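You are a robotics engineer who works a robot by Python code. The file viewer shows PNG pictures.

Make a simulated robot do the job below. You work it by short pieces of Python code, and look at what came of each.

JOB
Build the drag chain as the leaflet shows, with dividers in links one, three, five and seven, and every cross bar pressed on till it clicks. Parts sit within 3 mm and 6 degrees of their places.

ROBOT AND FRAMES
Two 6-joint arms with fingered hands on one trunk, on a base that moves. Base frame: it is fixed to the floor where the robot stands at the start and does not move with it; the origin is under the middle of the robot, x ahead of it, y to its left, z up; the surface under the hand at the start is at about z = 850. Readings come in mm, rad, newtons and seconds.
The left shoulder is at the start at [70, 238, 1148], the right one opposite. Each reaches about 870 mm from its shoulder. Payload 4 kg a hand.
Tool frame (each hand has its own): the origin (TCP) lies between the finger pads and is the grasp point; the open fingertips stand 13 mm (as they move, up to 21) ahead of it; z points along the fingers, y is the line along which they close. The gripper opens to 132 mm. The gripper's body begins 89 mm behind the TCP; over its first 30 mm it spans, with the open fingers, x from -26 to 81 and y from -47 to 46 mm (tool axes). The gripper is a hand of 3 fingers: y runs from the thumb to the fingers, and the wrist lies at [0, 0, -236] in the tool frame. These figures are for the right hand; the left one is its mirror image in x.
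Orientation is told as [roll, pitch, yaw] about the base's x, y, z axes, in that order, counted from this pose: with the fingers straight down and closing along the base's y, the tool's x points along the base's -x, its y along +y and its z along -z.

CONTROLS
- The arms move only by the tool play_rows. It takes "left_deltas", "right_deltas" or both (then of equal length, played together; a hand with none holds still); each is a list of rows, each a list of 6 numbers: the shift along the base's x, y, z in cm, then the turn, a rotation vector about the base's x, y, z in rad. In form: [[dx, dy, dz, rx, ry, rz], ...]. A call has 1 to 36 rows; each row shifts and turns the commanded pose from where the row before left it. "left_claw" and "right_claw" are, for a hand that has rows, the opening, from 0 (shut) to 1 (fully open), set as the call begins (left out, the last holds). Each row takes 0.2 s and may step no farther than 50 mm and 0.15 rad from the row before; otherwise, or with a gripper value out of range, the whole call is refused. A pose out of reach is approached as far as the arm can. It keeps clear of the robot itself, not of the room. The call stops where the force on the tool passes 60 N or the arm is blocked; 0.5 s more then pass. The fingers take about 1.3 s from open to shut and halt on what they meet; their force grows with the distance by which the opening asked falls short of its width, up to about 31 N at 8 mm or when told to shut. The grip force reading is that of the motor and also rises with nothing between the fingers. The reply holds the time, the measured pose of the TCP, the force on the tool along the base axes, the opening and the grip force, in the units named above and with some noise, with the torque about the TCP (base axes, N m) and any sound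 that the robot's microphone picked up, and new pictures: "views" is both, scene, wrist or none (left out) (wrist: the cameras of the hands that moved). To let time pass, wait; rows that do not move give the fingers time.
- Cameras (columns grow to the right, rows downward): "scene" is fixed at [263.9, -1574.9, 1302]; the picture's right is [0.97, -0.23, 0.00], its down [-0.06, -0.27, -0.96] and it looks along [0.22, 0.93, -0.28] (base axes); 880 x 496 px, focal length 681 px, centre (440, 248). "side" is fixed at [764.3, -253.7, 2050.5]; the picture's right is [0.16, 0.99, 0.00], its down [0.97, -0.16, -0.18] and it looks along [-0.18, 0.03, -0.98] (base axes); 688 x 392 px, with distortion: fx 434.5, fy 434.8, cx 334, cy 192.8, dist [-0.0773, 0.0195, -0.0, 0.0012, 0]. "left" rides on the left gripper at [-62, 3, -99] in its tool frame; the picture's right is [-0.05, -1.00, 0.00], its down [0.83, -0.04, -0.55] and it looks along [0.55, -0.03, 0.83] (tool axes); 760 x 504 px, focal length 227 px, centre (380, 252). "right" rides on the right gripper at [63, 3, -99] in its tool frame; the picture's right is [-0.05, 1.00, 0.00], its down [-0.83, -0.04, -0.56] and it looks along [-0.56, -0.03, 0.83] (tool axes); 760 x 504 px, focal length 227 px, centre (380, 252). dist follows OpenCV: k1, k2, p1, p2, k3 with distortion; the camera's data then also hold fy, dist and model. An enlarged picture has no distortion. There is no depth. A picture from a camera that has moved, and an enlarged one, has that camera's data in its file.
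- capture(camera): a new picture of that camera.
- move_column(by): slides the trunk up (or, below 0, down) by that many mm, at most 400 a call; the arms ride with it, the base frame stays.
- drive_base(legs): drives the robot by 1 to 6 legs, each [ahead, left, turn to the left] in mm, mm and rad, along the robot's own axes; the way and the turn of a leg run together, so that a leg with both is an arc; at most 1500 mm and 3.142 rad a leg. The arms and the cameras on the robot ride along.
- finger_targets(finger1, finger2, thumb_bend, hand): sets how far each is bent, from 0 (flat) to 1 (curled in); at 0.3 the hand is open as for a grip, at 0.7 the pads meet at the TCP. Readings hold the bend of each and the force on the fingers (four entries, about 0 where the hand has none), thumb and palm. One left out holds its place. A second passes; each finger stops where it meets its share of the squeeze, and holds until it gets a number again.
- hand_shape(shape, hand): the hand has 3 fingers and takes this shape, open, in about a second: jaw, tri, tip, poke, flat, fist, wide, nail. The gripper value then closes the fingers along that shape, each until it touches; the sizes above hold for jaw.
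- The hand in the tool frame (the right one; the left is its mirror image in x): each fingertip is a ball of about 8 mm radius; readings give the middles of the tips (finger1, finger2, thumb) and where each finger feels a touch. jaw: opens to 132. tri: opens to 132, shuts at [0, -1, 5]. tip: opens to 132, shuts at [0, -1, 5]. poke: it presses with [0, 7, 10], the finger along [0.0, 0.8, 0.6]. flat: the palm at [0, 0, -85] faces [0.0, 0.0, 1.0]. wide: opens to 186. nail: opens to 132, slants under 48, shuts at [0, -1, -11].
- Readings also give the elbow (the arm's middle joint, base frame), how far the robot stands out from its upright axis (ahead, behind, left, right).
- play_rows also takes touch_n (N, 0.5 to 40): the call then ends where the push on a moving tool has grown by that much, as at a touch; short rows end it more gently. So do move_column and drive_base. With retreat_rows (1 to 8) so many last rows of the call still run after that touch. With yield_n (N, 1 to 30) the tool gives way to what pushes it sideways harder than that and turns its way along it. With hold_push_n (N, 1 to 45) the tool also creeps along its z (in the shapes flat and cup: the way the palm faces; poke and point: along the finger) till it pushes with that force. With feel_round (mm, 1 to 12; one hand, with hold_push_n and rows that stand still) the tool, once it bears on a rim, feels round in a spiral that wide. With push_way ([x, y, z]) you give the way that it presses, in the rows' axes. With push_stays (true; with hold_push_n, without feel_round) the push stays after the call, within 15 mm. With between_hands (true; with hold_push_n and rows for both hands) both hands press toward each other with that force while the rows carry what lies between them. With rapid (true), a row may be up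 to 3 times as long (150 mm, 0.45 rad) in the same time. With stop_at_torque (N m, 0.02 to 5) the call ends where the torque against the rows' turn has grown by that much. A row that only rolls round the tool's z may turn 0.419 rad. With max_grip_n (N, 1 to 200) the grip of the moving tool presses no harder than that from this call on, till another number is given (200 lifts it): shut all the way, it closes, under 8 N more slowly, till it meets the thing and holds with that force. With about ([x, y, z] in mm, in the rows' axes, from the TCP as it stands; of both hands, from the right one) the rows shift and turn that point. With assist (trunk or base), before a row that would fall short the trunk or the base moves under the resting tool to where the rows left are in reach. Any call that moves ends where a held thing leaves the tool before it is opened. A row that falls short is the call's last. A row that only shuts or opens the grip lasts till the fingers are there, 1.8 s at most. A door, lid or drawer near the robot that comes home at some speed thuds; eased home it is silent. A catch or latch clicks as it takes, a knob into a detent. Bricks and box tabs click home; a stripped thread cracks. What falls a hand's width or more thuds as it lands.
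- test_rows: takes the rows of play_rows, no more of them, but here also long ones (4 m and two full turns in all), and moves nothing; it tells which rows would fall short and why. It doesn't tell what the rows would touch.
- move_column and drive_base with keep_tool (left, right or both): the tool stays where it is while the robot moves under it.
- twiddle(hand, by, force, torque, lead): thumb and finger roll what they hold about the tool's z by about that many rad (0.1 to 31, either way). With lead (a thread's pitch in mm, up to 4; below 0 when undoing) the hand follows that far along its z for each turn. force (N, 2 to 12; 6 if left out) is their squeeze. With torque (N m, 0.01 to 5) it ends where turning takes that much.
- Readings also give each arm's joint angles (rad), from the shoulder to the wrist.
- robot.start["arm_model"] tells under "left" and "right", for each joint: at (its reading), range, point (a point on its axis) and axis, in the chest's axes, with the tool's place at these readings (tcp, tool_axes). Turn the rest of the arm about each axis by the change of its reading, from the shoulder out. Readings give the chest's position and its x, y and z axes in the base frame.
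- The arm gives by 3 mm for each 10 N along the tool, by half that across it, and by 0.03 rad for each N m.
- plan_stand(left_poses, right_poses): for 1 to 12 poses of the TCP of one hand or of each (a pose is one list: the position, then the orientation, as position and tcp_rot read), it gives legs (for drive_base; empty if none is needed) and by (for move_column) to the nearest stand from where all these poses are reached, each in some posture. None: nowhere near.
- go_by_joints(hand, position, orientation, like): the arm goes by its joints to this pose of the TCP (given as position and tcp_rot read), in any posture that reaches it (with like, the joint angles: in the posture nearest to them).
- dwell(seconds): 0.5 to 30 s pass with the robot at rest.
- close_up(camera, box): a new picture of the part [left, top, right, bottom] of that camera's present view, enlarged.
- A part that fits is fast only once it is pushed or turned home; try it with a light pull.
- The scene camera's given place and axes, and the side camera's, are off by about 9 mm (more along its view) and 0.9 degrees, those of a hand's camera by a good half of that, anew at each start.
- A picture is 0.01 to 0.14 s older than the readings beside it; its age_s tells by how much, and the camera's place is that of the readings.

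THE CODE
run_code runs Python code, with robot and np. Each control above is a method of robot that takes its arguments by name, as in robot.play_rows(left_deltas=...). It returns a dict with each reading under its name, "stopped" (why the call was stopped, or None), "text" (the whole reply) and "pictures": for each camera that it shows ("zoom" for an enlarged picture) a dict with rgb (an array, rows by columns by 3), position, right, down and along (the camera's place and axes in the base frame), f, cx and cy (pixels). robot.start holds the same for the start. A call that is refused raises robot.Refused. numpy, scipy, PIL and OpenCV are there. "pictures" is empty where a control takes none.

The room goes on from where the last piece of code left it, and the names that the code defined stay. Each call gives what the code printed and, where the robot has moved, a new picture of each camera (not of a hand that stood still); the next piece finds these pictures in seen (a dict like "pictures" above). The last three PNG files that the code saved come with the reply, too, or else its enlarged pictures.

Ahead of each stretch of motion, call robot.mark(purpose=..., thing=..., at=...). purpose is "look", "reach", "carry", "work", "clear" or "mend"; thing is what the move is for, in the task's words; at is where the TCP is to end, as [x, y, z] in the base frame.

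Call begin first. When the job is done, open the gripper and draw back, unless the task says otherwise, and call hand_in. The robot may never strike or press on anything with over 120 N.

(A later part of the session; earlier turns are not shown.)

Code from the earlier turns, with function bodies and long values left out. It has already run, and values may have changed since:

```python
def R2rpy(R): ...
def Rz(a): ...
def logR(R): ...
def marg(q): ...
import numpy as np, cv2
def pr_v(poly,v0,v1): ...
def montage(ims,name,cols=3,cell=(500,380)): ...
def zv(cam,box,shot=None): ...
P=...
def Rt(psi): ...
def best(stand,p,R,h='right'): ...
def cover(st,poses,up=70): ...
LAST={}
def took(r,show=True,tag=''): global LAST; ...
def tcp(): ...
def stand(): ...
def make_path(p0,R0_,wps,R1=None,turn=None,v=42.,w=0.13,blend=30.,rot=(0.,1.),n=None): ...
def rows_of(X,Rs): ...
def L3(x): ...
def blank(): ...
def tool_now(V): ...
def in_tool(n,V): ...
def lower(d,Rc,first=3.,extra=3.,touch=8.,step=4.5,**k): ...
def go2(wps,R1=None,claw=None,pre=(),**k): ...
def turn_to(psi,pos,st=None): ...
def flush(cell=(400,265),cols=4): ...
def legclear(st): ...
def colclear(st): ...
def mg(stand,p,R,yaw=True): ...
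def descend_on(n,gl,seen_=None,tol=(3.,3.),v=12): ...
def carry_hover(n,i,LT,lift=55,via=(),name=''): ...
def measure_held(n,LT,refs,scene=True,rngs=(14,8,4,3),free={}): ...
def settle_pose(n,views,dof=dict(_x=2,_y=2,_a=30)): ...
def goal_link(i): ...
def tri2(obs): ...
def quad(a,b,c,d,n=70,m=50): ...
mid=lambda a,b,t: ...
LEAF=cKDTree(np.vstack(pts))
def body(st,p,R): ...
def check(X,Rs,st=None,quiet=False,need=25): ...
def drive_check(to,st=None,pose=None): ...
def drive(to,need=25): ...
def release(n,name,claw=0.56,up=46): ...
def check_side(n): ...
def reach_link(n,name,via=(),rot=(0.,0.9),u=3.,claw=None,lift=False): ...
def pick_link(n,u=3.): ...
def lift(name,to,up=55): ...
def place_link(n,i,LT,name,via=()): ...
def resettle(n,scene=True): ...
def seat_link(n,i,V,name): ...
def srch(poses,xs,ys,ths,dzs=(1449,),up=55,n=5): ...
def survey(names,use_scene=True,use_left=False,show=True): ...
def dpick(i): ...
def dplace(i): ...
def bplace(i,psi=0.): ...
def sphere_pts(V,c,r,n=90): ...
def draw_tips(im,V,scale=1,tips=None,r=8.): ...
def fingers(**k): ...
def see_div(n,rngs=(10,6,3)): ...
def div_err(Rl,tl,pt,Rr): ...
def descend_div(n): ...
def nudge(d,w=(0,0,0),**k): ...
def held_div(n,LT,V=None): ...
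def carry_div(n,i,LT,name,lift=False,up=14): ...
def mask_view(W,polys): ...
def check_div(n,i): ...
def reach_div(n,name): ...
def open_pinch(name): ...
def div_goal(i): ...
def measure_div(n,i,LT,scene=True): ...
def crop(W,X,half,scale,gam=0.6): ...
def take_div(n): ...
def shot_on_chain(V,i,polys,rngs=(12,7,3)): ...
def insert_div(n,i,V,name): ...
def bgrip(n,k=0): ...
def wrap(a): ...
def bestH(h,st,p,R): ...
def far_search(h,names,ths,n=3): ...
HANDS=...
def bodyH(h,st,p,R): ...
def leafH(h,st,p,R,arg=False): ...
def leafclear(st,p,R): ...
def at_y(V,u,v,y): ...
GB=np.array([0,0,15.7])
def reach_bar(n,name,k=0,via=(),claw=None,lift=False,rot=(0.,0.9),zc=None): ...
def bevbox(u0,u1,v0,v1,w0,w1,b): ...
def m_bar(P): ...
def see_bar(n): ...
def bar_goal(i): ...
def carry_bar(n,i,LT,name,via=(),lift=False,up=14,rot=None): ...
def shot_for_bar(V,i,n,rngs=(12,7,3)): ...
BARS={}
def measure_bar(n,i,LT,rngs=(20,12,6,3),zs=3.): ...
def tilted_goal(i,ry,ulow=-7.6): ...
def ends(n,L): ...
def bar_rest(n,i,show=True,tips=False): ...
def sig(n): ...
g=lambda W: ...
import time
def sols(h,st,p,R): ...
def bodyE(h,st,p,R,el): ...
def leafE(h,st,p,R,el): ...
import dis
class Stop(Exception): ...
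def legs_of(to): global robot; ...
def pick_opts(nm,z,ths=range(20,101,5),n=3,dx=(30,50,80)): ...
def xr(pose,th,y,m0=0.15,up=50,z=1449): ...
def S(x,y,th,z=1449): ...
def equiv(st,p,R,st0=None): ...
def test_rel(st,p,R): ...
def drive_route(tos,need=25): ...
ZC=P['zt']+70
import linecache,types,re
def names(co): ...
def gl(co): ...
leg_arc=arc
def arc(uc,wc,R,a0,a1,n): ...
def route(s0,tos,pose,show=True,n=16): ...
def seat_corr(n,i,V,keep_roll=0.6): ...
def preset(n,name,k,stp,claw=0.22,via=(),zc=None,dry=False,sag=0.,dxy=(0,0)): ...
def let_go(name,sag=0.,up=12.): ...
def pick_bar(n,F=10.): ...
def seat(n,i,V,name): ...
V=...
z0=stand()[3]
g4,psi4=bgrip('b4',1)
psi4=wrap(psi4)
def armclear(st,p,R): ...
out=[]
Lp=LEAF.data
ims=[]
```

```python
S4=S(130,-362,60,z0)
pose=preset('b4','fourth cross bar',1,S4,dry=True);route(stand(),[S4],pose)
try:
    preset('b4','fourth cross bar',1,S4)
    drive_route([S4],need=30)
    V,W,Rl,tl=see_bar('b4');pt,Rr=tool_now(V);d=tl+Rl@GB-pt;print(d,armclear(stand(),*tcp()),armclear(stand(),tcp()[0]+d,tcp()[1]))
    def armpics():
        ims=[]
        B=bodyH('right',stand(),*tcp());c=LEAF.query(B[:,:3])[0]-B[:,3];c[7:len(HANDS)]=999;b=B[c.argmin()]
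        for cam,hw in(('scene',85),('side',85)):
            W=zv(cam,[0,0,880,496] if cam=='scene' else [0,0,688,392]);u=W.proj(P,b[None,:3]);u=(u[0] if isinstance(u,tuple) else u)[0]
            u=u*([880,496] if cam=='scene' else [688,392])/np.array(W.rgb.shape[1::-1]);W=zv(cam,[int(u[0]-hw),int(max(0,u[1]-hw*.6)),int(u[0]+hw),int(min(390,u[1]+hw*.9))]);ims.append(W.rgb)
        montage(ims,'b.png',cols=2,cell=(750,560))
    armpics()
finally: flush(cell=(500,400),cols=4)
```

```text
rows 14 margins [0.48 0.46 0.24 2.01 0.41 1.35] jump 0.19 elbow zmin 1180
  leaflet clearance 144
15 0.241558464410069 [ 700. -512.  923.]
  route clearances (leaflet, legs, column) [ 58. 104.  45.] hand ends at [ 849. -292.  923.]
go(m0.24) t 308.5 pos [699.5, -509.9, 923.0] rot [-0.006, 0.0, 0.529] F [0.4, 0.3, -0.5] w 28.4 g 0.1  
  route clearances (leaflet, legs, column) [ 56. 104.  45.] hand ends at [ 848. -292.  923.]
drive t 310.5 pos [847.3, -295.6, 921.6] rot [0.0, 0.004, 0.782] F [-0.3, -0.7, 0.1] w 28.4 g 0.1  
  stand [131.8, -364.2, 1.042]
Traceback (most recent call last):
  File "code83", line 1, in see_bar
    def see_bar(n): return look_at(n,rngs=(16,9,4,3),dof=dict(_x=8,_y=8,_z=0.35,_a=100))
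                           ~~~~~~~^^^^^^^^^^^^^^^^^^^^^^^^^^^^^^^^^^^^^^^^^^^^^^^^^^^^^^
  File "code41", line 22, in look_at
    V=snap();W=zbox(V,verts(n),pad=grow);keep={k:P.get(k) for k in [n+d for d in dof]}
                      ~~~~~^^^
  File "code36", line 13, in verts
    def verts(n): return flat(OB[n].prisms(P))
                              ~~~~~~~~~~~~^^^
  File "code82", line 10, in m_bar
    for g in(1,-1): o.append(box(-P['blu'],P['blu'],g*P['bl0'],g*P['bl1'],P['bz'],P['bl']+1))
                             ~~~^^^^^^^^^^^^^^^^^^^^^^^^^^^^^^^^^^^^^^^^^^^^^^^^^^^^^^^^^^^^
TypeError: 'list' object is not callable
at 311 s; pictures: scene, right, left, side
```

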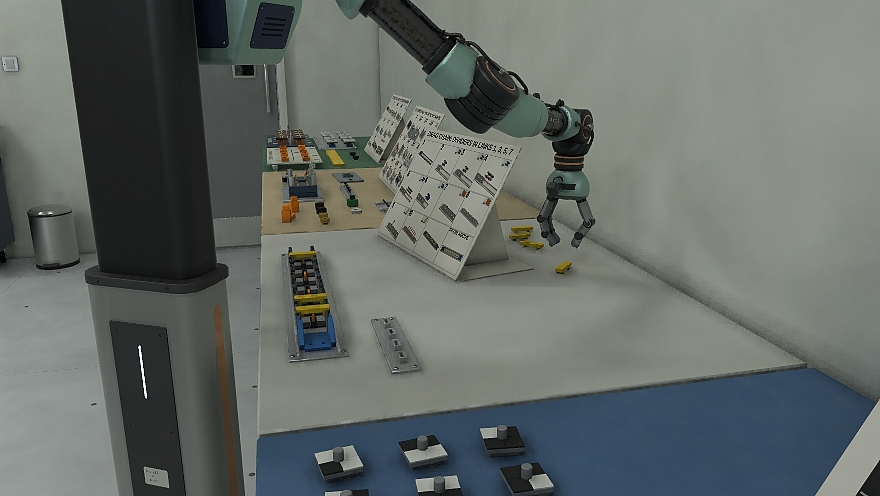

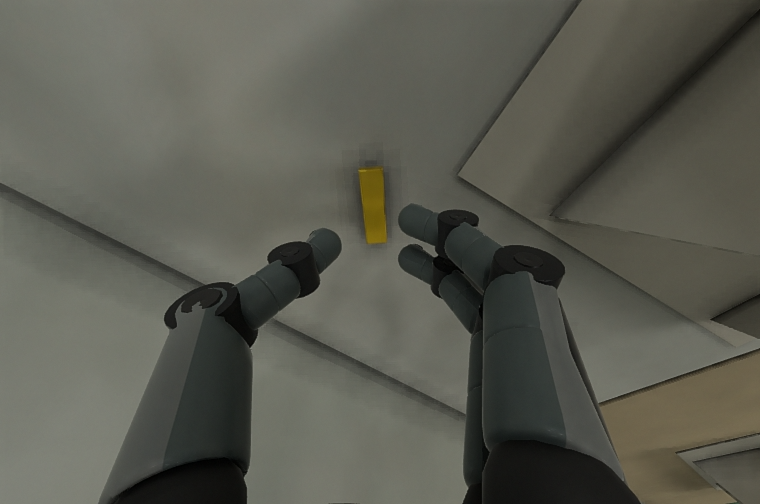

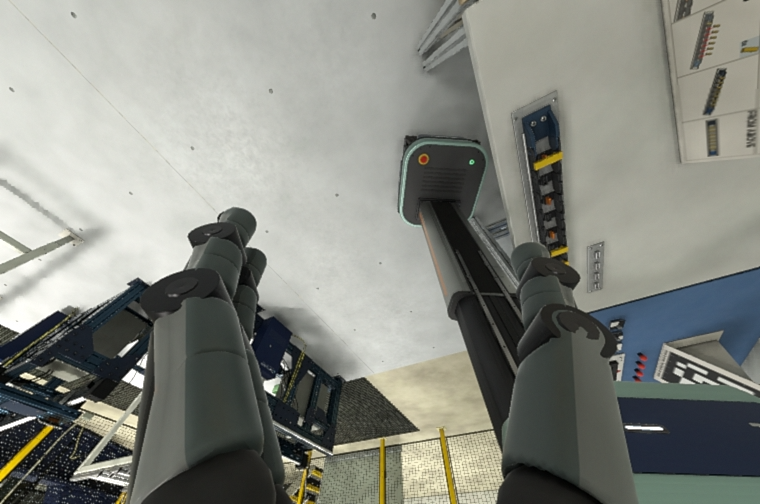

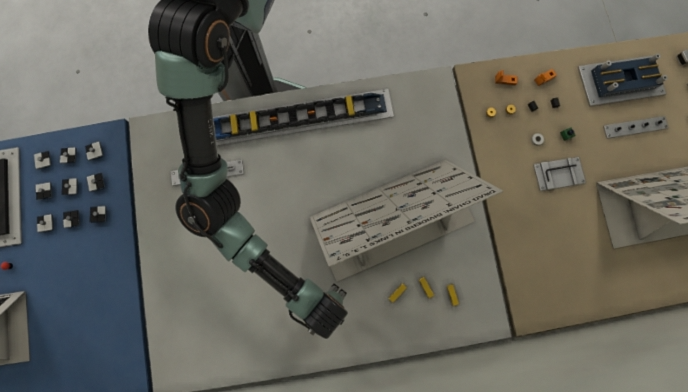

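```python
def audit(k0=92):
    stored={}
    for key,v in list(linecache.cache.items()):
        if key.startswith('code') and len(v)>2 and int(key[4:])>=k0:
            for ins in dis.get_instructions(compile(''.join(v[2]),key,'exec')):
                if ins.opname in('STORE_NAME','STORE_GLOBAL'): stored.setdefault(ins.argval,key)
    fs=[(k,f) for k,f in list(globals().items()) if isinstance(f,types.FunctionType)]
    for k,c in list(globals().items()):
        if isinstance(c,type): fs+=[(k+'.'+a,f) for a,f in vars(c).items() if isinstance(f,types.FunctionType)]
    for k,f in fs:
        fn=f.__code__.co_filename
        if fn.startswith('code') and int(fn[4:])>=k0: continue
        u=gl(f.__code__)&set(stored)
        if u: print(k,fn,{a:stored[a] for a in u})
audit()
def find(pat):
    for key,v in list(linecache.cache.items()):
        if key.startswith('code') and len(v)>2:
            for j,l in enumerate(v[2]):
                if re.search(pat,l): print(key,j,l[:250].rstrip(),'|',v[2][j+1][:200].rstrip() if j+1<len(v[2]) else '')
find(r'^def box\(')
blank()
```

```text
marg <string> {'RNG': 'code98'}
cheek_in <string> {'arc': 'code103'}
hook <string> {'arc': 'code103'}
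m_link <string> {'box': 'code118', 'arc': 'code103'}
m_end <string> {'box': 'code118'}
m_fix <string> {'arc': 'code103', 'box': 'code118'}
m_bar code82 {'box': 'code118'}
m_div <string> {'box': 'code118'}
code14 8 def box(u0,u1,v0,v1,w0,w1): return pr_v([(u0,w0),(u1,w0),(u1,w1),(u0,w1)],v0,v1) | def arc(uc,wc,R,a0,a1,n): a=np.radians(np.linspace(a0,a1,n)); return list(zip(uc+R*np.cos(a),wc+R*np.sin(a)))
at 311 s; pictures: none, as the robot has not moved
```

```python
def box(u0,u1,v0,v1,w0,w1): return pr_v([(u0,w0),(u1,w0),(u1,w1),(u0,w1)],v0,v1)
def armpics(bs=(470,70,640,200),bd=(250,200,400,330)):
    B=bodyH('right',stand(),*tcp());ims=[]
    for cam,bx in(('scene',bs),('side',bd)):
        W=zv(cam,list(bx));im=W.rgb.copy()
        for b in np.vstack([B[:7],B[len(HANDS):len(HANDS)+17:2]]):
            cv2.polylines(im,[sphere_pts(W,b[:3],b[3]).round().astype(np.int32)],True,(255,0,0),1)
        ims.append(im)
    montage(ims,'b.png',cols=2,cell=(750,600))
def over_bar(n):
    V,W,Rl,tl=see_bar(n);pt,Rr=tool_now(V);d=tl+Rl@GB-pt;print(d,'room now',np.round(armclear(stand(),*tcp())),'at the grip',np.round(armclear(stand(),tcp()[0]+d,tcp()[1])),'q',best(stand(),tcp()[0]+d,tcp()[1])[0])
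try:
    over_bar('b4');armpics()
finally: flush(cell=(500,400),cols=4)
```

```text
fit b4/ri 164/164 0.20
  seen b4 moved [-0.76  0.36  0.93  4.31]
[  0.82   3.43 -53.28] room now [58. 65.] at the grip [35. 26.] q [ 0.26  0.68  0.86  0.69 -1.28 -1.75]
at 311 s; pictures: b.png, a.png
```

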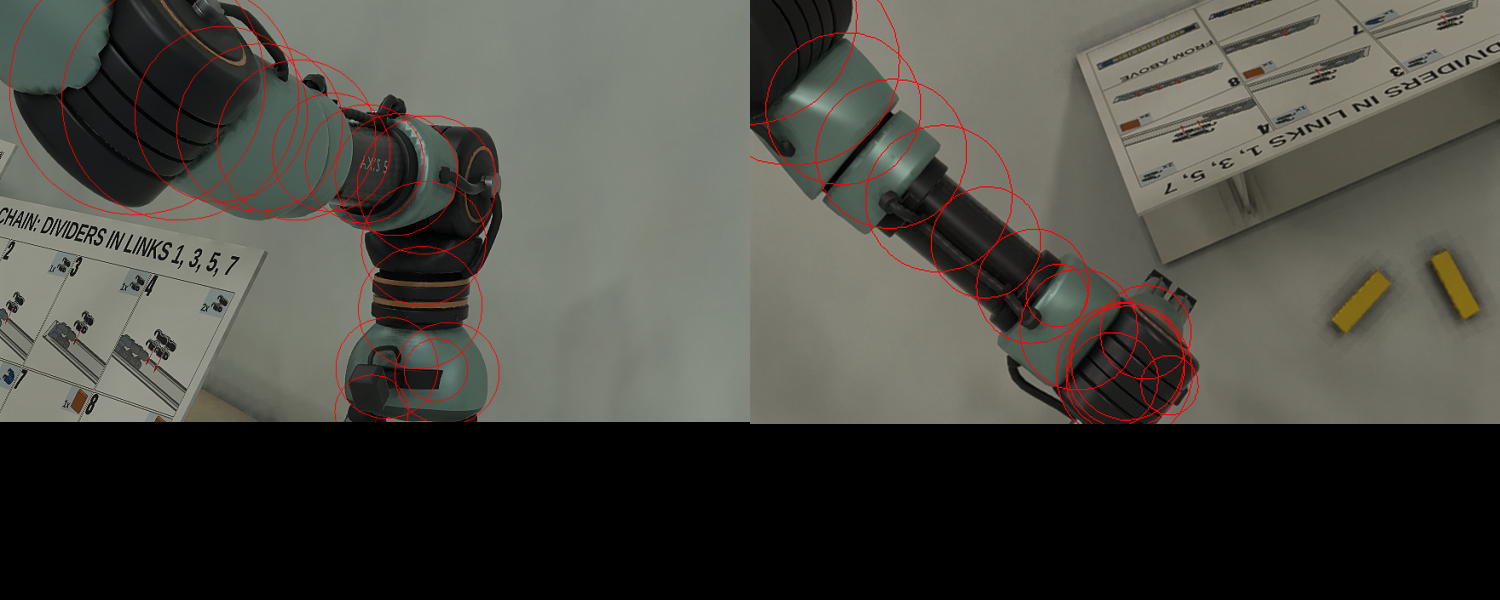

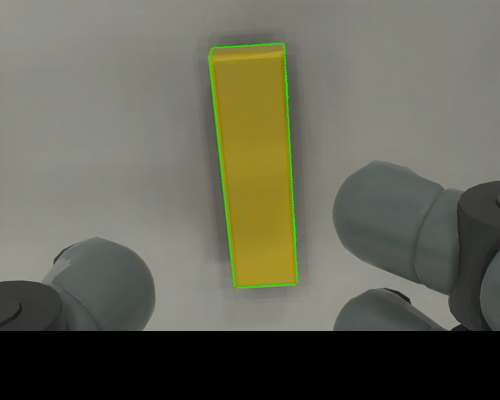

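```python
def fixLT(LT):
    t=LAST['right_fingertips'];return (LT[0],LT[1]*[1,0,1]+[0,(t[0][1]+t[1][1])/4+t[2][1]/2+0.7,0])
S5=S(-12,-335,45,z0)
try:
    LT=fixLT(pick_bar('b4'))
    lift('cross bar for link five',bplace(5)[0],up=ZC-tcp()[0][2]+1)
    drive_route([S5],need=30)
    carry_bar('b4',5,LT,'cross bar for link five')
    V=measure_bar('b4',5,LT)
finally: flush(cell=(480,360),cols=4)
```

```text
fit b4/ri 164/164 0.20
  seen b4 moved [-0.76  0.36  0.93  4.34]
  shift [  0.82   3.43 -53.58]
lower t 313.1 pos [846.7, -293.3, 869.4] rot [0.002, 0.006, 0.79] F [0.6, 0.0, 0.6] w 28.4 g 0.1  
  fit b4/ri 178/178 0.10
  seen b4 moved [-0.98 -1.08  0.09  4.22]
  grip point in tool [-1.38 -0.39  0.1 ] tcp z over table 16.69678888397391
grip t 314.6 pos [846.8, -293.2, 869.7] rot [0.0, 0.006, 0.79] F [1.4, 0.5, 0.4] w 12.9 g 9.1  
   [[11.8, 14.6, 5.3], [-12.1, 12.8, 5.3], [0.4, -15.5, 3.8]] [4.1, 5.0, 0.1, 0.1, 9.1, 0.1]
  leaflet clearance 27
go(m0.59) t 315.9 pos [848.0, -292.3, 923.8] rot [-0.003, 0.003, 0.793] F [-0.3, -0.4, 0.6] w 12.1 g 10.1  
  route clearances (leaflet, legs, column) [ 51. 106.  47.] hand ends at [ 701. -450.  924.]
drive t 317.9 pos [701.0, -448.6, 924.0] rot [-0.004, 0.003, 0.542] F [-0.4, -0.7, -0.7] w 12.1 g 9.8  
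  stand [-13.3, -333.5, 0.789]
go(m0.25) t 322.1 pos [311.4, -366.6, 904.7] rot [-0.001, -0.005, -0.006] F [0.1, -0.2, -0.5] w 12.2 g 10.2  
  fit LG 70/85 0.10 LD 55/136 0.07 LF 29/94 0.08 LC 31/66 0.05 LE 12/26 0.03 shot [-1.52  1.14  0.12  0.62 -0.48 -0.44] link moved [0.11 0.04]
  fit right 113/252 0.06 scene 94/162 0.10
b4 x 312.56 y -368.55 z 36.29 yaw 88.06 rx 0.39 ry -2.70
  seat face off goal [ 0.76 -3.34 13.45] in tool [-1.65  0.51 16.93]
at 322 s; pictures: scene, right, left, side, a.png
```

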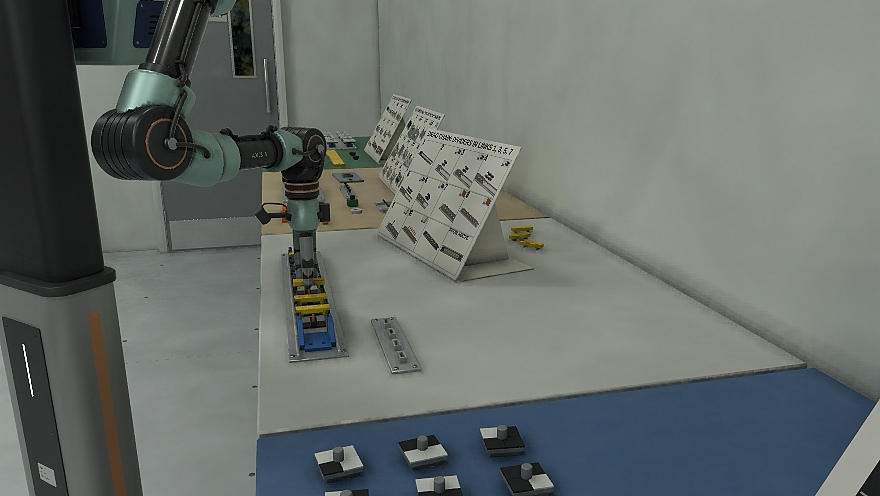

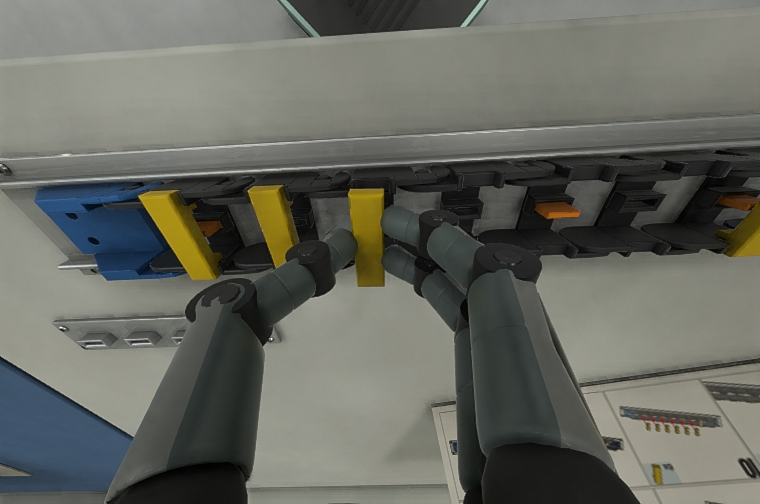

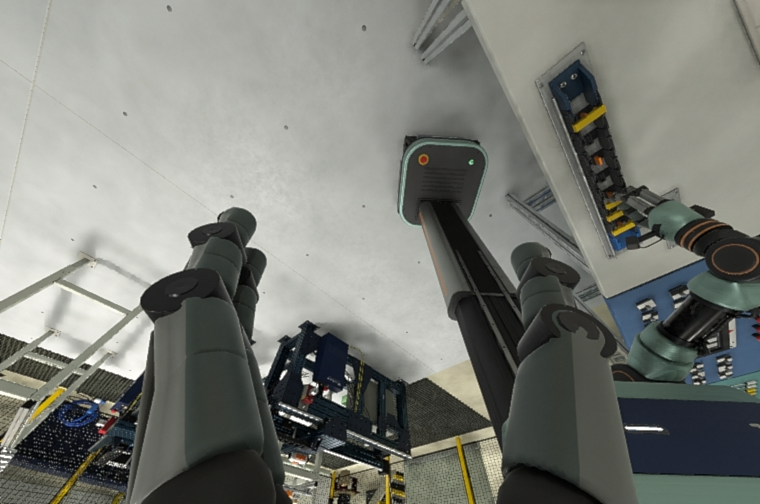

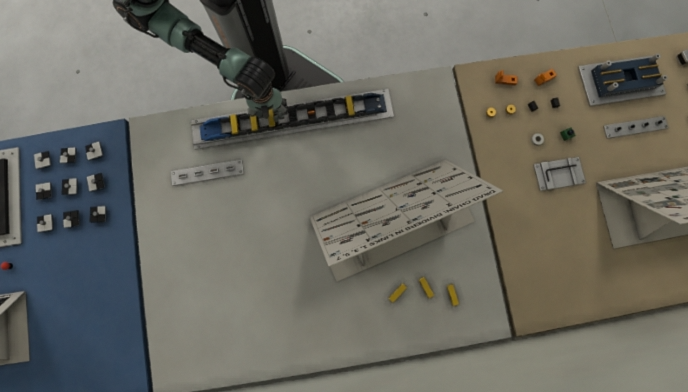

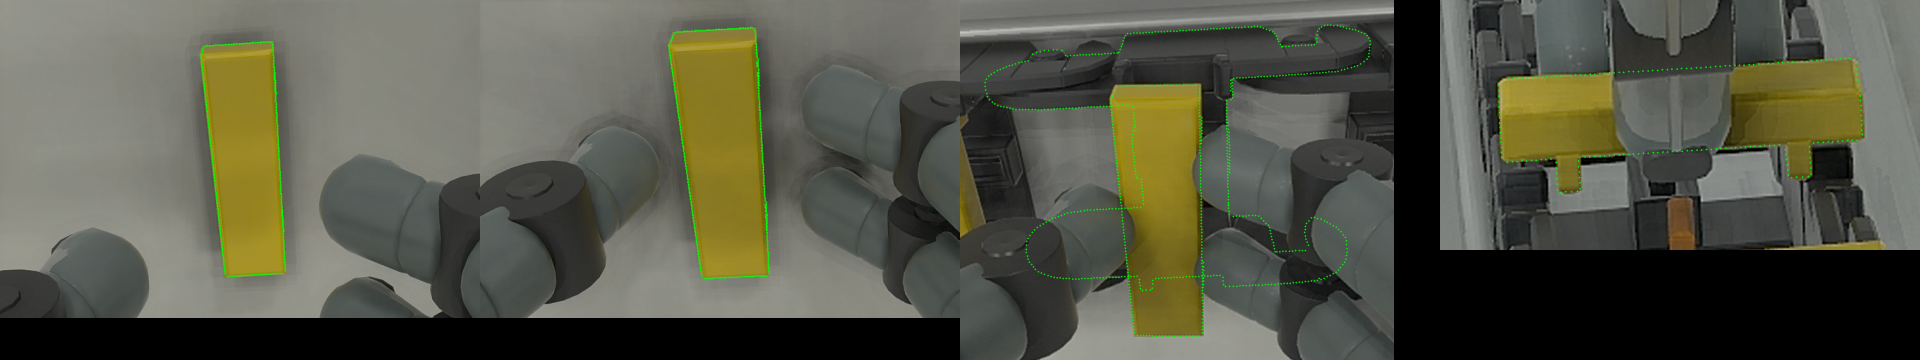

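```python
try: V,ok=seat('b4',5,V,'cross bar on link five');print(ok)
finally: flush(cell=(480,360),cols=4)
```

```text
corr [ -0.83   3.35 -13.46] [-0.   -0.01  0.03]
line up t 323.0 pos [309.5, -362.8, 904.3] rot [-0.003, -0.011, 0.021] F [-0.8, 0.2, -0.5] w 12.1 g 10.6  
  fit LG 57/75 0.06 LD 48/131 0.07 LF 34/116 0.05 LC 25/60 0.04 LE 13/26 0.05 shot [-1.06  0.86 -1.36  0.53 -0.34  0.36] link moved [ 0.07 -0.14]
  fit right 117/263 0.06 scene 94/161 0.09
b4 x 311.34 y -364.07 z 34.83 yaw 89.11 rx -0.98 ry -2.39
  seat face off goal [-0.2   1.19 12.  ] in tool [-1.75  0.47 16.76]
  corr [  0.39  -1.18 -11.97] [-0.    0.02  0.01]
lower t 324.7 pos [310.3, -363.6, 891.5] rot [-0.005, 0.011, 0.031] F [0.5, -1.8, 6.6] w 12.2 g 10.1  {'heard': 'snap'}
  fit LG 51/73 0.06 LD 31/130 0.07 LF 29/107 0.04 LC 22/61 0.08 LE 14/33 0.07 shot [ 0.66  0.83 -1.2  -0.09 -0.07 -1.21] link moved [-0.06 -0.15]
  fit right 117/264 0.06 scene 46/156 0.09
b4 x 311.50 y -365.31 z 23.14 yaw 89.68 rx -0.20 ry -1.96
  seat face off goal [-0.18  0.01  0.3 ] in tool [-1.89  0.32 16.04]
press t 325.7 pos [309.4, -364.6, 889.2] rot [-0.004, 0.009, 0.031] F [-1.5, -0.6, 11.4] w 12.2 g 10.3  
[[11.8, 14.6, 5.3], [-12.1, 12.8, 5.3], [0.4, -15.5, 3.8]] [4.8, 6.9, 0.0, 0.0, 12.5, 0.1] ['snap', None]
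  fit LG 53/74 0.09 LD 31/131 0.07 LF 30/114 0.04 LC 20/61 0.04 LE 13/32 0.04 shot [ 0.04  1.34  0.47  0.03 -0.15 -1.09] link moved [0.05 0.  ]
  fit right 118/259 0.07 scene 45/156 0.07
b4 x 311.56 y -365.30 z 23.10 yaw 89.73 rx -0.14 ry -2.03
  seat face off goal [-0.19  0.03  0.26] in tool [-1.7   0.23 15.16]
True
at 326 s; pictures: scene, right, side, a.png
```

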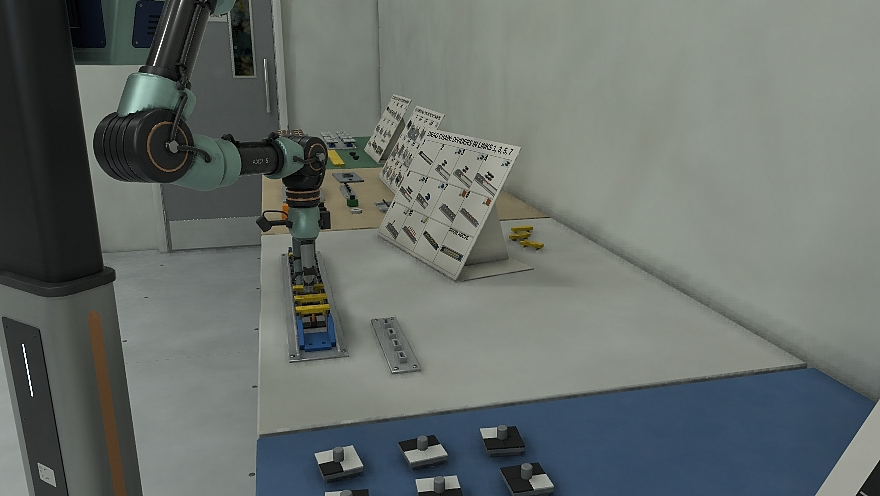

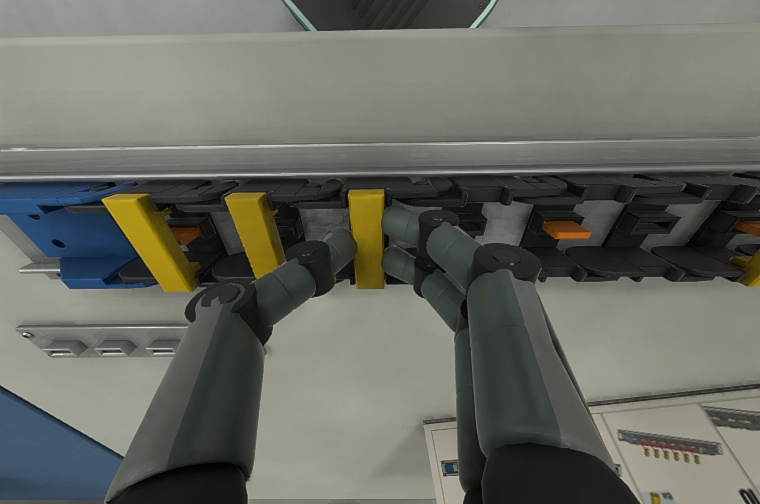

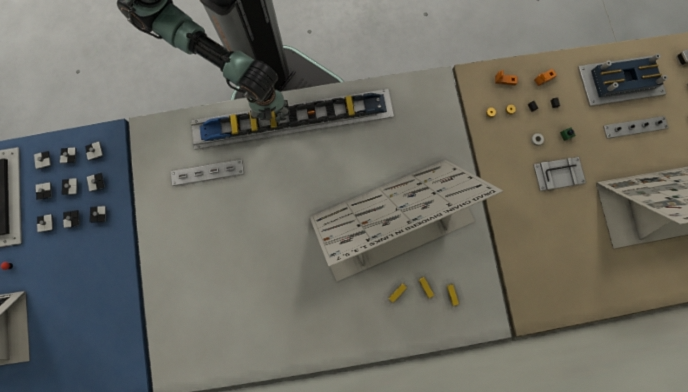

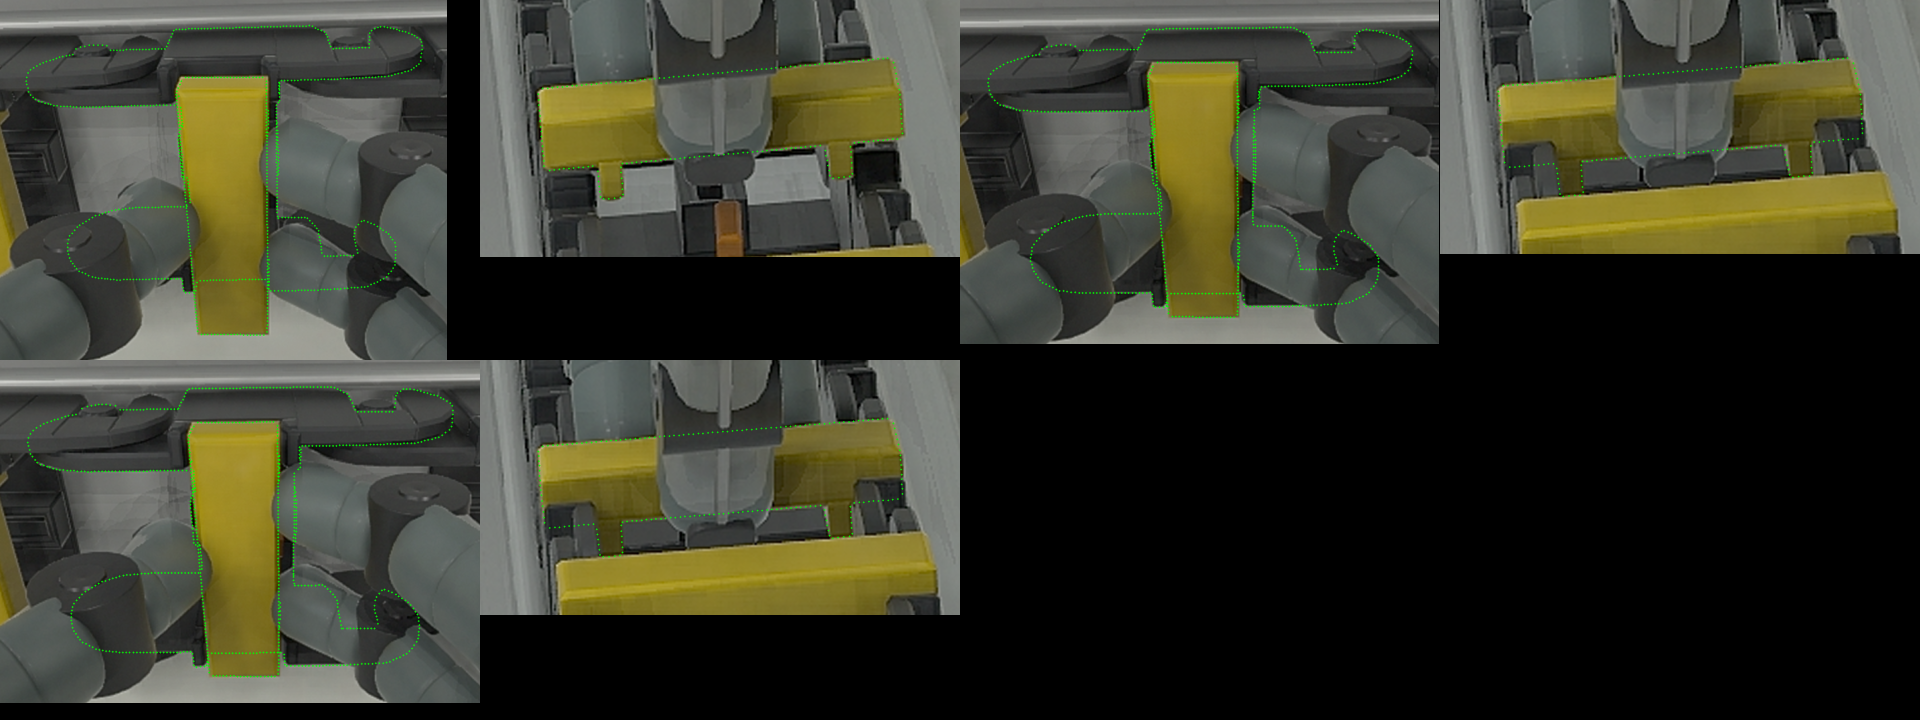

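```python
def let_go(name,sag=0.,up=14.,dx=0.):
    p,R=tcp();robot.mark(purpose='clear',thing=name,at=L3(p+[dx,0,up]))
    return took(robot.play_rows(right_deltas=[[dx/20,0,sag/10,0,0,0],[dx/20,0,0.15,0,0,0],[0,0,0.45,0,0,0],[0,0,(up-6)/10,0,0,0]],right_claw=0.19),tag='let go')
let_go('cross bar on link five',sag=4.5,dx=1.4)
def body_rel(st,p,R):
    B=bodyH('right',st,p,R);B[:,:3]=(B[:,:3]-[st[0],st[1],0])@Rz(st[2]);return B[B[:,2]-B[:,3]<1200]
def fast_route(s0,tos,Br,n=14):
    s=np.array(s0,float);c=[];L=0
    for to in tos:
        U,leg=leg_arc(s,to,n);L+=np.hypot(leg[0],leg[1])+400*abs(leg[2])+150
        X=np.vstack([Br[:,:3]@Rz(u[2]).T+[u[0],u[1],0] for u in U]);c.append([(LEAF.query(X)[0]-np.tile(Br[:,3],n)).min(),min(legclear(u[:3]) for u in U[::2]+U[-1:]),min(colclear(u[:3]) for u in U[::2]+U[-1:])]);s=U[-1]
    return np.min(c,0),L
def qok(st,p,R,q2max=1.2):
    q,el=best(st,p,R)
    if q is None: return -1
    m=marg(q);m[2]=q[2]-0.3;m[1]=min(m[1],q2max-q[1]);return m.min()
def pick_stands(nm,k,z):
    g,psi=bgrip(nm,k);R=Rt(wrap(psi));out=[]
    for th in range(55,101,5):
        xm=colclear((0,0,np.radians(th)))
        for x in(xm-33,xm-50):
            for y in range(-340,-60,20):
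                s=S(x,y,th,z)
                if legclear(np.array(s[:3]))<35: continue
                m=min(qok(s,g,R),qok(s,np.r_[g[:2],ZC],R))
                if m<0.03: continue
                out.append((round(armclear(s,g,R)[0]),round(float(m),2),round(x),y,th,round(armclear(s,np.r_[g[:2],ZC],R)[0])))
    return sorted(out,reverse=True)
z0=stand()[3]
for nm,k in(('b5',0),('b6',1),('b7',1)):
    for z in(z0-25,z0,z0+22): print(nm,round(z),pick_stands(nm,k,z)[:6])
blank()
```

```text
let go t 326.9 pos [312.0, -364.0, 906.2] rot [-0.005, 0.011, 0.031] F [0.3, 1.0, 0.2] w 24.6 g 0.1  
b5 1424 [(18, 0.03, 90, -340, 85, 55), (16, 0.07, 90, -320, 85, 61), (15, 0.06, 96, -340, 80, 45), (13, 0.08, 107, -340, 85, 59), (13, 0.04, 113, -280, 80, 66), (12, 0.08, 96, -280, 80, 59)]
b5 1449 [(26, 0.03, 102, -320, 90, 75), (25, 0.07, 90, -280, 85, 70), (25, 0.03, 96, -220, 80, 74), (24, 0.05, 107, -340, 85, 61), (24, 0.03, 113, -240, 80, 76), (23, 0.07, 107, -300, 85, 72)]
b5 1471 [(34, 0.04, 107, -240, 85, 81), (33, 0.04, 113, -200, 80, 81), (33, 0.03, 102, -120, 75, 80), (33, 0.03, 90, -200, 85, 81), (32, 0.06, 119, -160, 75, 80), (32, 0.06, 96, -180, 80, 79)]
b6 1424 [(21, 0.05, 102, -300, 90, 63), (19, 0.06, 90, -260, 85, 57), (18, 0.08, 107, -300, 85, 51), (18, 0.07, 90, -240, 85, 64), (18, 0.03, 113, -200, 80, 70), (17, 0.05, 113, -300, 80, 42)]
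b6 1449 [(28, 0.07, 90, -200, 85, 76), (27, 0.05, 119, -120, 75, 81), (26, 0.08, 107, -260, 85, 64), (26, 0.07, 107, -220, 85, 77), (26, 0.04, 96, -220, 80, 59), (25, 0.11, 107, -240, 85, 70)]
b6 1471 [(38, 0.04, 107, -160, 85, 93), (37, 0.04, 113, -120, 80, 93), (35, 0.07, 107, -180, 85, 88), (34, 0.11, 107, -200, 85, 82), (34, 0.08, 113, -140, 80, 88), (34, 0.08, 96, -120, 80, 86)]
b7 1424 [(35, 0.13, 113, -140, 80, 70), (35, 0.08, 113, -120, 80, 77), (34, 0.05, 117, -100, 65, 44), (33, 0.1, 110, -100, 70, 51), (32, 0.09, 134, -140, 65, 40), (30, 0.19, 119, -140, 75, 56)]
b7 1449 []
b7 1471 []
at 327 s; pictures: scene, right, side
```

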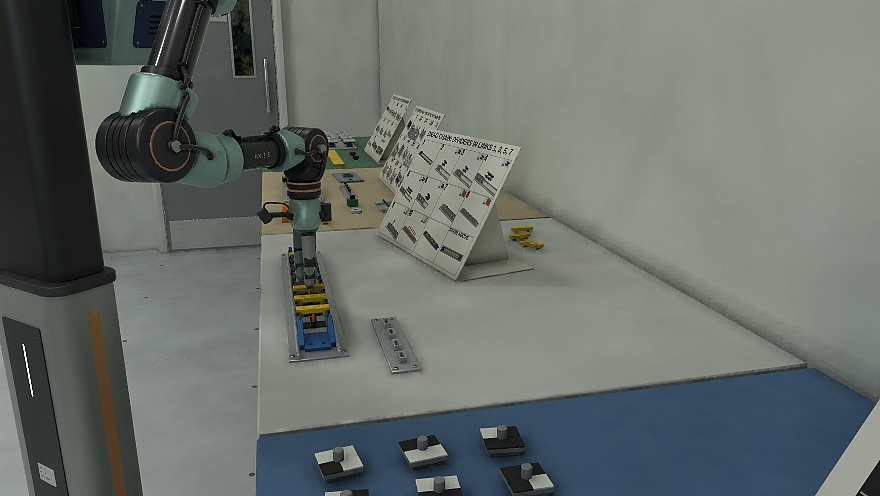

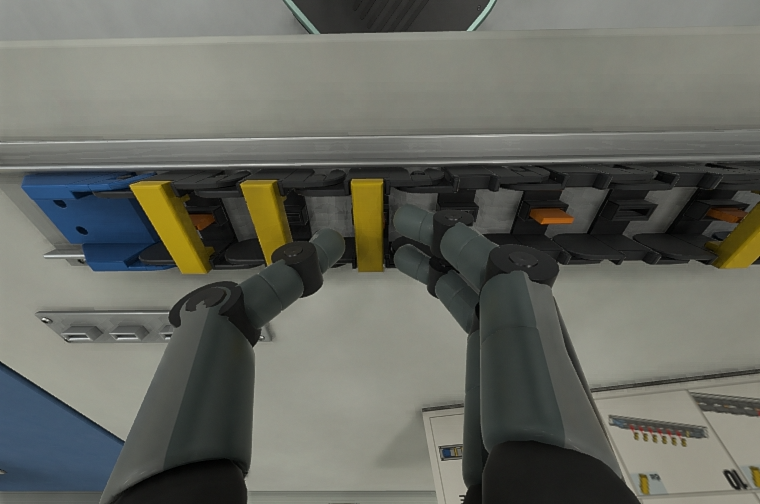

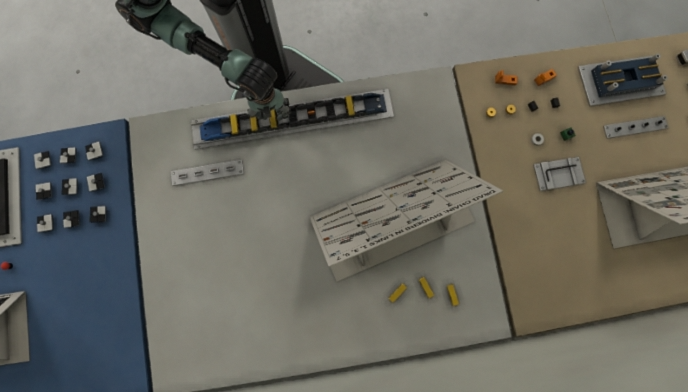

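```python
ZH=P['zt']+62
def pick_stands(nm,k,z,zh=None):
    zh=zh or ZH;g,psi=bgrip(nm,k);R=Rt(wrap(psi));out=[]
    for th in range(60,101,5):
        xm=colclear((0,0,np.radians(th)))
        for x in(xm-34,xm-50):
            for y in range(-340,-60,20):
                s=S(x,y,th,z)
                if legclear(np.array(s[:3]))<35: continue
                m=min(qok(s,g,R),qok(s,np.r_[g[:2],zh],R))
                if m<0.03: continue
                out.append((round(armclear(s,g,R)[0]),round(float(m),2),round(x),y,th,round(armclear(s,np.r_[g[:2],zh],R)[0])))
    return sorted(out,reverse=True)
def place_stands(i,z,ths=(30,35,40,45,50,55,60,65,70)):
    out=[];p=bplace(i)[0]
    for th in ths:
        for x in range(-120,41,20):
            for y in range(-520,-100,30):
                s=S(x,y,th,z)
                if legclear(np.array(s[:3]))<45: continue
                qs=[best(s,p+[0,0,dz],Rt(0))[0] for dz in(0,35)]
                if any(q is None for q in qs): continue
                if min(marg(q).min() for q in qs)>0.17 and min(q[1] for q in qs)>-0.05: out.append(s)
    return out
def best_route(a,b,Br,need=38):
    c,L=fast_route(a,[b],Br)
    if c[0]>=need and c[1]>=33 and c[2]>=30: return L,c,[b]
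    return None
def two_leg(a,b,Br,vias,need=38):
    o=[]
    for v in vias:
        c,L=fast_route(a,[v,b],Br,n=10)
        if c[0]>=need and c[1]>=33 and c[2]>=30: o.append((L,c,[v,b]))
    return min(o,key=lambda t:t[0]) if o else None
z1=z0+30;t0=time.time()
PS=pick_stands('b5',0,z1);print(PS[:14])
PL=place_stands(4,z1);print(len(PL),time.time()-t0)
g5,psi5=bgrip('b5',0);psi5=wrap(psi5);cur=np.r_[stand()[:3],z1]
fmt=lambda s:(round(s[0]),round(s[1]),round(np.degrees(s[2])))
for o in PS[:14]:
    sp=S(*o[2:5],z1);Br=body_rel(sp,np.r_[g5[:2],ZH],Rt(psi5))
    cin=fast_route(cur,[sp],Br)[0]
    rs=[(r_[0],r_[1].round().tolist(),fmt(b)) for b in PL[::2] for r_ in [best_route(sp,b,Br)] if r_]
    print(o,'in',cin.round(),'out',sorted(rs)[:2])
print(time.time()-t0);blank()
```

```text
[(41, 0.06, 101, -140, 90, 84), (41, 0.03, 106, -160, 85, 82), (40, 0.05, 101, -160, 90, 84), (40, 0.04, 112, -140, 80, 81), (39, 0.05, 101, -180, 90, 82), (39, 0.04, 106, -180, 85, 80), (38, 0.06, 112, -160, 80, 78), (38, 0.05, 101, -200, 90, 81), (37, 0.07, 118, -120, 75, 77), (37, 0.07, 96, -120, 80, 77), (37, 0.06, 106, -200, 85, 78), (37, 0.05, 101, -220, 90, 79), (36, 0.09, 112, -180, 80, 76), (36, 0.09, 106, -220, 85, 76)]
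466 1.5749599933624268
(41, 0.06, 101, -140, 90, 84) in [45. 38. 34.] out [(np.float64(523.0456382350671), [39.0, 38.0, 34.0], (20, -280, 60)), (np.float64(528.7903935091945), [48.0, 38.0, 34.0], (40, -370, 70))]
(41, 0.03, 106, -160, 85, 82) in [43. 71. 34.] out [(np.float64(475.47688679296476), [42.0, 71.0, 34.0], (40, -370, 70)), (np.float64(482.32170095868685), [43.0, 71.0, 34.0], (40, -340, 65))]
(40, 0.05, 101, -160, 90, 84) in [46. 58. 34.] out [(np.float64(505.8858073594343), [41.0, 58.0, 34.0], (20, -280, 60)), (np.float64(509.42065980782763), [48.0, 58.0, 34.0], (40, -370, 70))]
(40, 0.04, 112, -140, 80, 81) in [40. 60. 34.] out [(np.float64(527.8812890580942), [40.0, 60.0, 34.0], (40, -250, 45)), (np.float64(539.0988589277423), [38.0, 60.0, 34.0], (40, -220, 40))]
(39, 0.05, 101, -180, 90, 82) in [47. 78. 34.] out [(np.float64(489.61093989128034), [41.0, 78.0, 34.0], (20, -280, 60)), (np.float64(490.1950673956768), [48.0, 78.0, 34.0], (40, -370, 70))]
(39, 0.04, 106, -180, 85, 80) in [44. 91. 34.] out [(np.float64(456.43207888455606), [41.0, 91.0, 34.0], (40, -370, 70)), (np.float64(463.58619978141667), [44.0, 91.0, 34.0], (40, -340, 65))]
(38, 0.06, 112, -160, 80, 78) in [39. 80. 34.] out [(np.float64(465.5920971856986), [38.0, 80.0, 34.0], (40, -280, 55)), (np.float64(511.41405396384687), [41.0, 80.0, 34.0], (40, -250, 45))]
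(38, 0.05, 101, -200, 90, 81) in [48. 98. 34.] out [(np.float64(471.1594186908287), [48.0, 98.0, 34.0], (40, -370, 70)), (np.float64(474.5968573348839), [41.0, 98.0, 34.0], (20, -280, 60))]
(37, 0.07, 118, -120, 75, 77) in [30. 47. 34.] out []
(37, 0.07, 96, -120, 80, 77) in [40. 43. 50.] out [(np.float64(476.3338703201749), [40.0, 43.0, 50.0], (40, -370, 70)), (np.float64(482.38477942210125), [42.0, 43.0, 50.0], (40, -340, 65))]
(37, 0.06, 106, -200, 85, 78) in [ 45. 111.  34.] out [(np.float64(437.6038629454707), [41.0, 111.0, 34.0], (40, -370, 70)), (np.float64(445.19219858054976), [45.0, 111.0, 34.0], (40, -340, 65))]
(37, 0.05, 101, -220, 90, 79) in [ 48. 118.  34.] out [(np.float64(452.380374571665), [48.0, 118.0, 34.0], (40, -370, 70)), (np.float64(460.221009251843), [50.0, 118.0, 34.0], (40, -340, 65))]
(36, 0.09, 112, -180, 80, 76) in [ 39. 100.  34.] out [(np.float64(448.73925460416496), [39.0, 100.0, 34.0], (40, -280, 55)), (np.float64(496.3437135308477), [42.0, 100.0, 34.0], (40, -250, 45))]
(36, 0.09, 106, -220, 85, 76) in [ 45. 131.  34.] out [(np.float64(419.06669666239236), [42.0, 131.0, 34.0], (40, -370, 70)), (np.float64(427.2766678501098), [44.0, 131.0, 34.0], (40, -340, 65))]
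26.659522771835327
at 327 s; pictures: none, as the robot has not moved
```

```python
def preset(n,name,k,stp,claw=0.22,via=(),zc=None,dry=False,mark=True):
    g,psi=bgrip(n,k);psi=wrap(psi);zc=zc or ZC;p,R=tcp();p1,R1=equiv(stp,np.r_[g[:2],zc],Rt(psi));rise=p[2]<ZC-4
    w=([np.r_[p[:2],ZC+6]] if rise else [])+list(via)+[p1];kw=dict(turn=turn_to(R2rpy(R1)[2],p1),v=40,w=0.145,blend=([16] if rise else [])+[60]*len(via),rot=(0.12 if rise else 0.,0.95))
    if dry:
        X,Rs=make_path(p,R,w,R1,**kw);print(len(X),check(X,Rs),X[-1].round(),robot.test_rows(right_deltas=rows_of(X,Rs))['text'][:120]);return p1,R1
    robot.mark(purpose='reach',thing=name,at=L3(g));return go2(w,R1,claw=claw,**kw)
SP=S(103,-185,86,z1);SQ=S(15,-335,60,z1)
Br=body_rel(SP,np.r_[g5[:2],ZH],Rt(psi5))
print(armclear(SP,g5,Rt(psi5)),best(SP,g5,Rt(psi5))[0],best(SP,np.r_[g5[:2],ZH],Rt(psi5))[0],fast_route(cur,[SP],Br,30),fast_route(SP,[SQ],Br,30),best(SQ,bplace(4)[0]+[0,0,35],Rt(0))[0])
robot.mark(purpose='reach',thing='fifth cross bar',at=L3(g5))
r=took(robot.move_column(by=30.),tag='column');print(stand())
SP=S(103,-185,86,stand()[3]);pose=preset('b5','fifth cross bar',0,SP,zc=ZH,dry=True);route(stand(),[SP],pose)
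blank()
```

```text
(np.float64(38.47738528350951), np.float64(49.397683913978504)) [-0.26  0.97  0.51  1.52 -0.92 -0.25] [-0.64  1.15  0.85  1.77 -0.84 -0.07] (array([44.59, 93.52, 36.07]), np.float64(629.3569104304271)) (array([41.4 , 93.52, 36.07]), np.float64(506.92341543112207)) [-0.79  0.05  2.23  0.03 -1.44 -0.49]
column t 328.0 pos [312.6, -364.8, 935.8] rot [-0.005, 0.013, 0.031] F [-0.1, -0.3, 0.8] w 24.6 g 0.0  
(-13.8, -336.0, np.float64(0.78667096712251), 1479.2)
  unreachable at [ 446.77 -549.43  926.08]
18 -1 [ 604. -765.  915.] right hand would fall short: row 9, 10, 11, 12, 13, 14, 16 (row 9: joint 1 at its end (1 is at the shoulder); short by 3
  route clearances (leaflet, legs, column) [46. 94. 36.] hand ends at [ 851. -105.  915.]
at 328 s; pictures: scene, right, left, side
```

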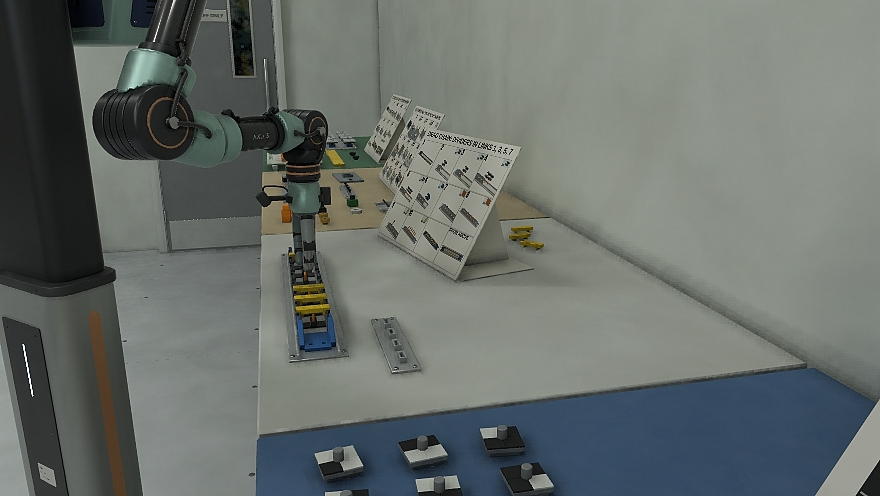

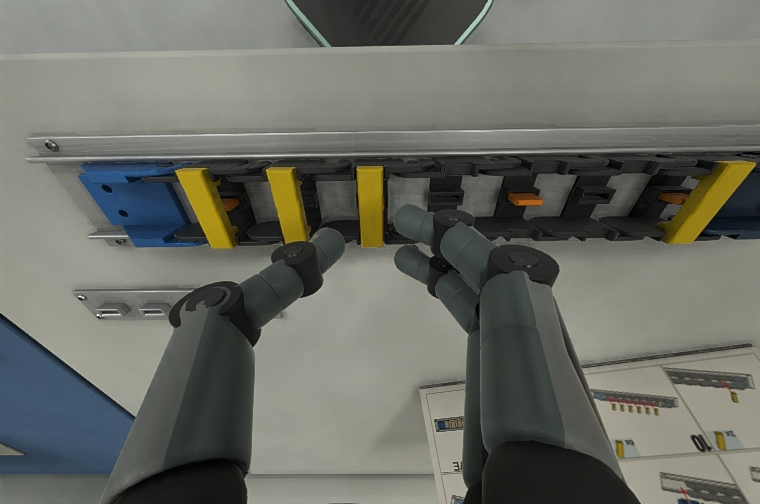

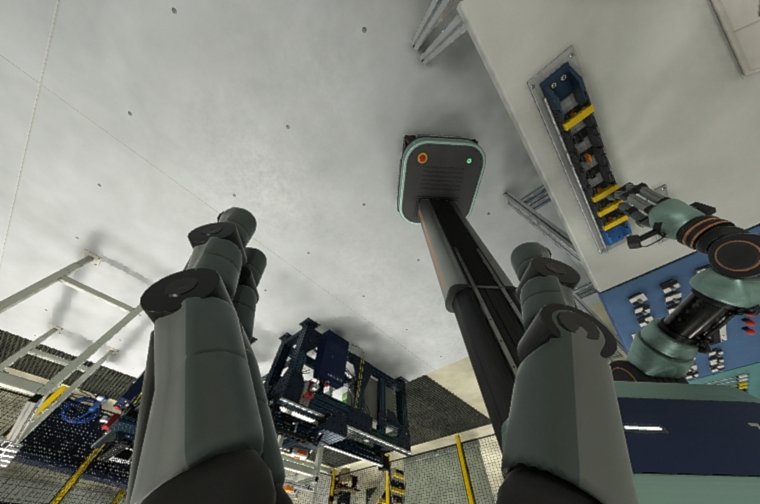

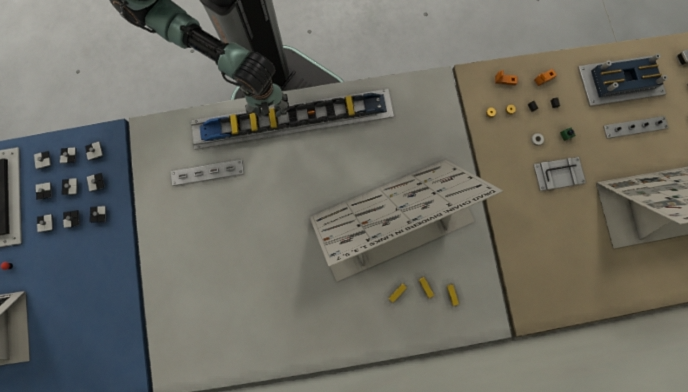

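```python
import io,contextlib
def bow(p,p1,off):
    d=(p1-p)[:2];nrm=np.array([-d[1],d[0]])/np.linalg.norm(d);s=stand();sh=Rz(s[2])[:2,:2]@[68.8,-237.6]+s[:2]
    if nrm@((p+p1)[:2]/2-sh)<0: nrm=-nrm
    return [np.r_[(p+(p1-p)*t)[:2]+nrm*off*4*t*(1-t),(p+(p1-p)*t)[2]] for t in(0.25,0.5,0.75)]
def auto_via(p,R,p1,R1,kw,head=(),tail=(),want=0.17):
    bestv=None
    for off in(0,30,60,90,120,150):
        via=bow(head[-1] if head else p,p1,off) if off else []
        k=dict(kw);k['blend']=[16]*len(head)+[45]*len(via)+[12]*len(tail)
        X,Rs=make_path(p,R,list(head)+via+[p1]+list(tail),R1,**k)
        with contextlib.redirect_stdout(io.StringIO()): m=check(X,Rs,quiet=True)
        if bestv is None or m>bestv[0]+0.02: bestv=(m,off,list(head)+via+[p1]+list(tail),k,X,Rs)
        if m>=want: break
    m,off,w,k,X,Rs=bestv;t=robot.test_rows(right_deltas=rows_of(X,Rs)[:36])['text'];print('  bow',off,'margin %.2f'%m,len(X),'rows;',t[:60].split('\n')[0]);assert 'fall short' not in t,t
    return w,k
def preset(n,name,k,stp,claw=0.22,zc=None,dry=False):
    g,psi=bgrip(n,k);psi=wrap(psi);zc=zc or ZC;p,R=tcp();p1,R1=equiv(stp,np.r_[g[:2],zc],Rt(psi));rise=p[2]<ZC-4
    kw=dict(turn=turn_to(R2rpy(R1)[2],p1),v=38,w=0.145,rot=(0.12 if rise else 0.,0.95))
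    w,kw=auto_via(p,R,p1,R1,kw,head=[np.r_[p[:2],ZC+6]] if rise else [])
    if dry:
        X,Rs=make_path(p,R,w,R1,**kw);check(X,Rs);return p1,R1
    robot.mark(purpose='reach',thing=name,at=L3(g));return go2(w,R1,claw=claw,**kw)
pose=preset('b5','fifth cross bar',0,SP,zc=ZH,dry=True)
blank()
```

```text
bow 90 margin 0.31 20 rows; every row is in reach
  rows 19 margins [0.33 0.5  0.31 1.09 0.44 2.24] jump 0.17 elbow zmin 1208
  leaflet clearance 173
at 328 s; pictures: scene, side
```

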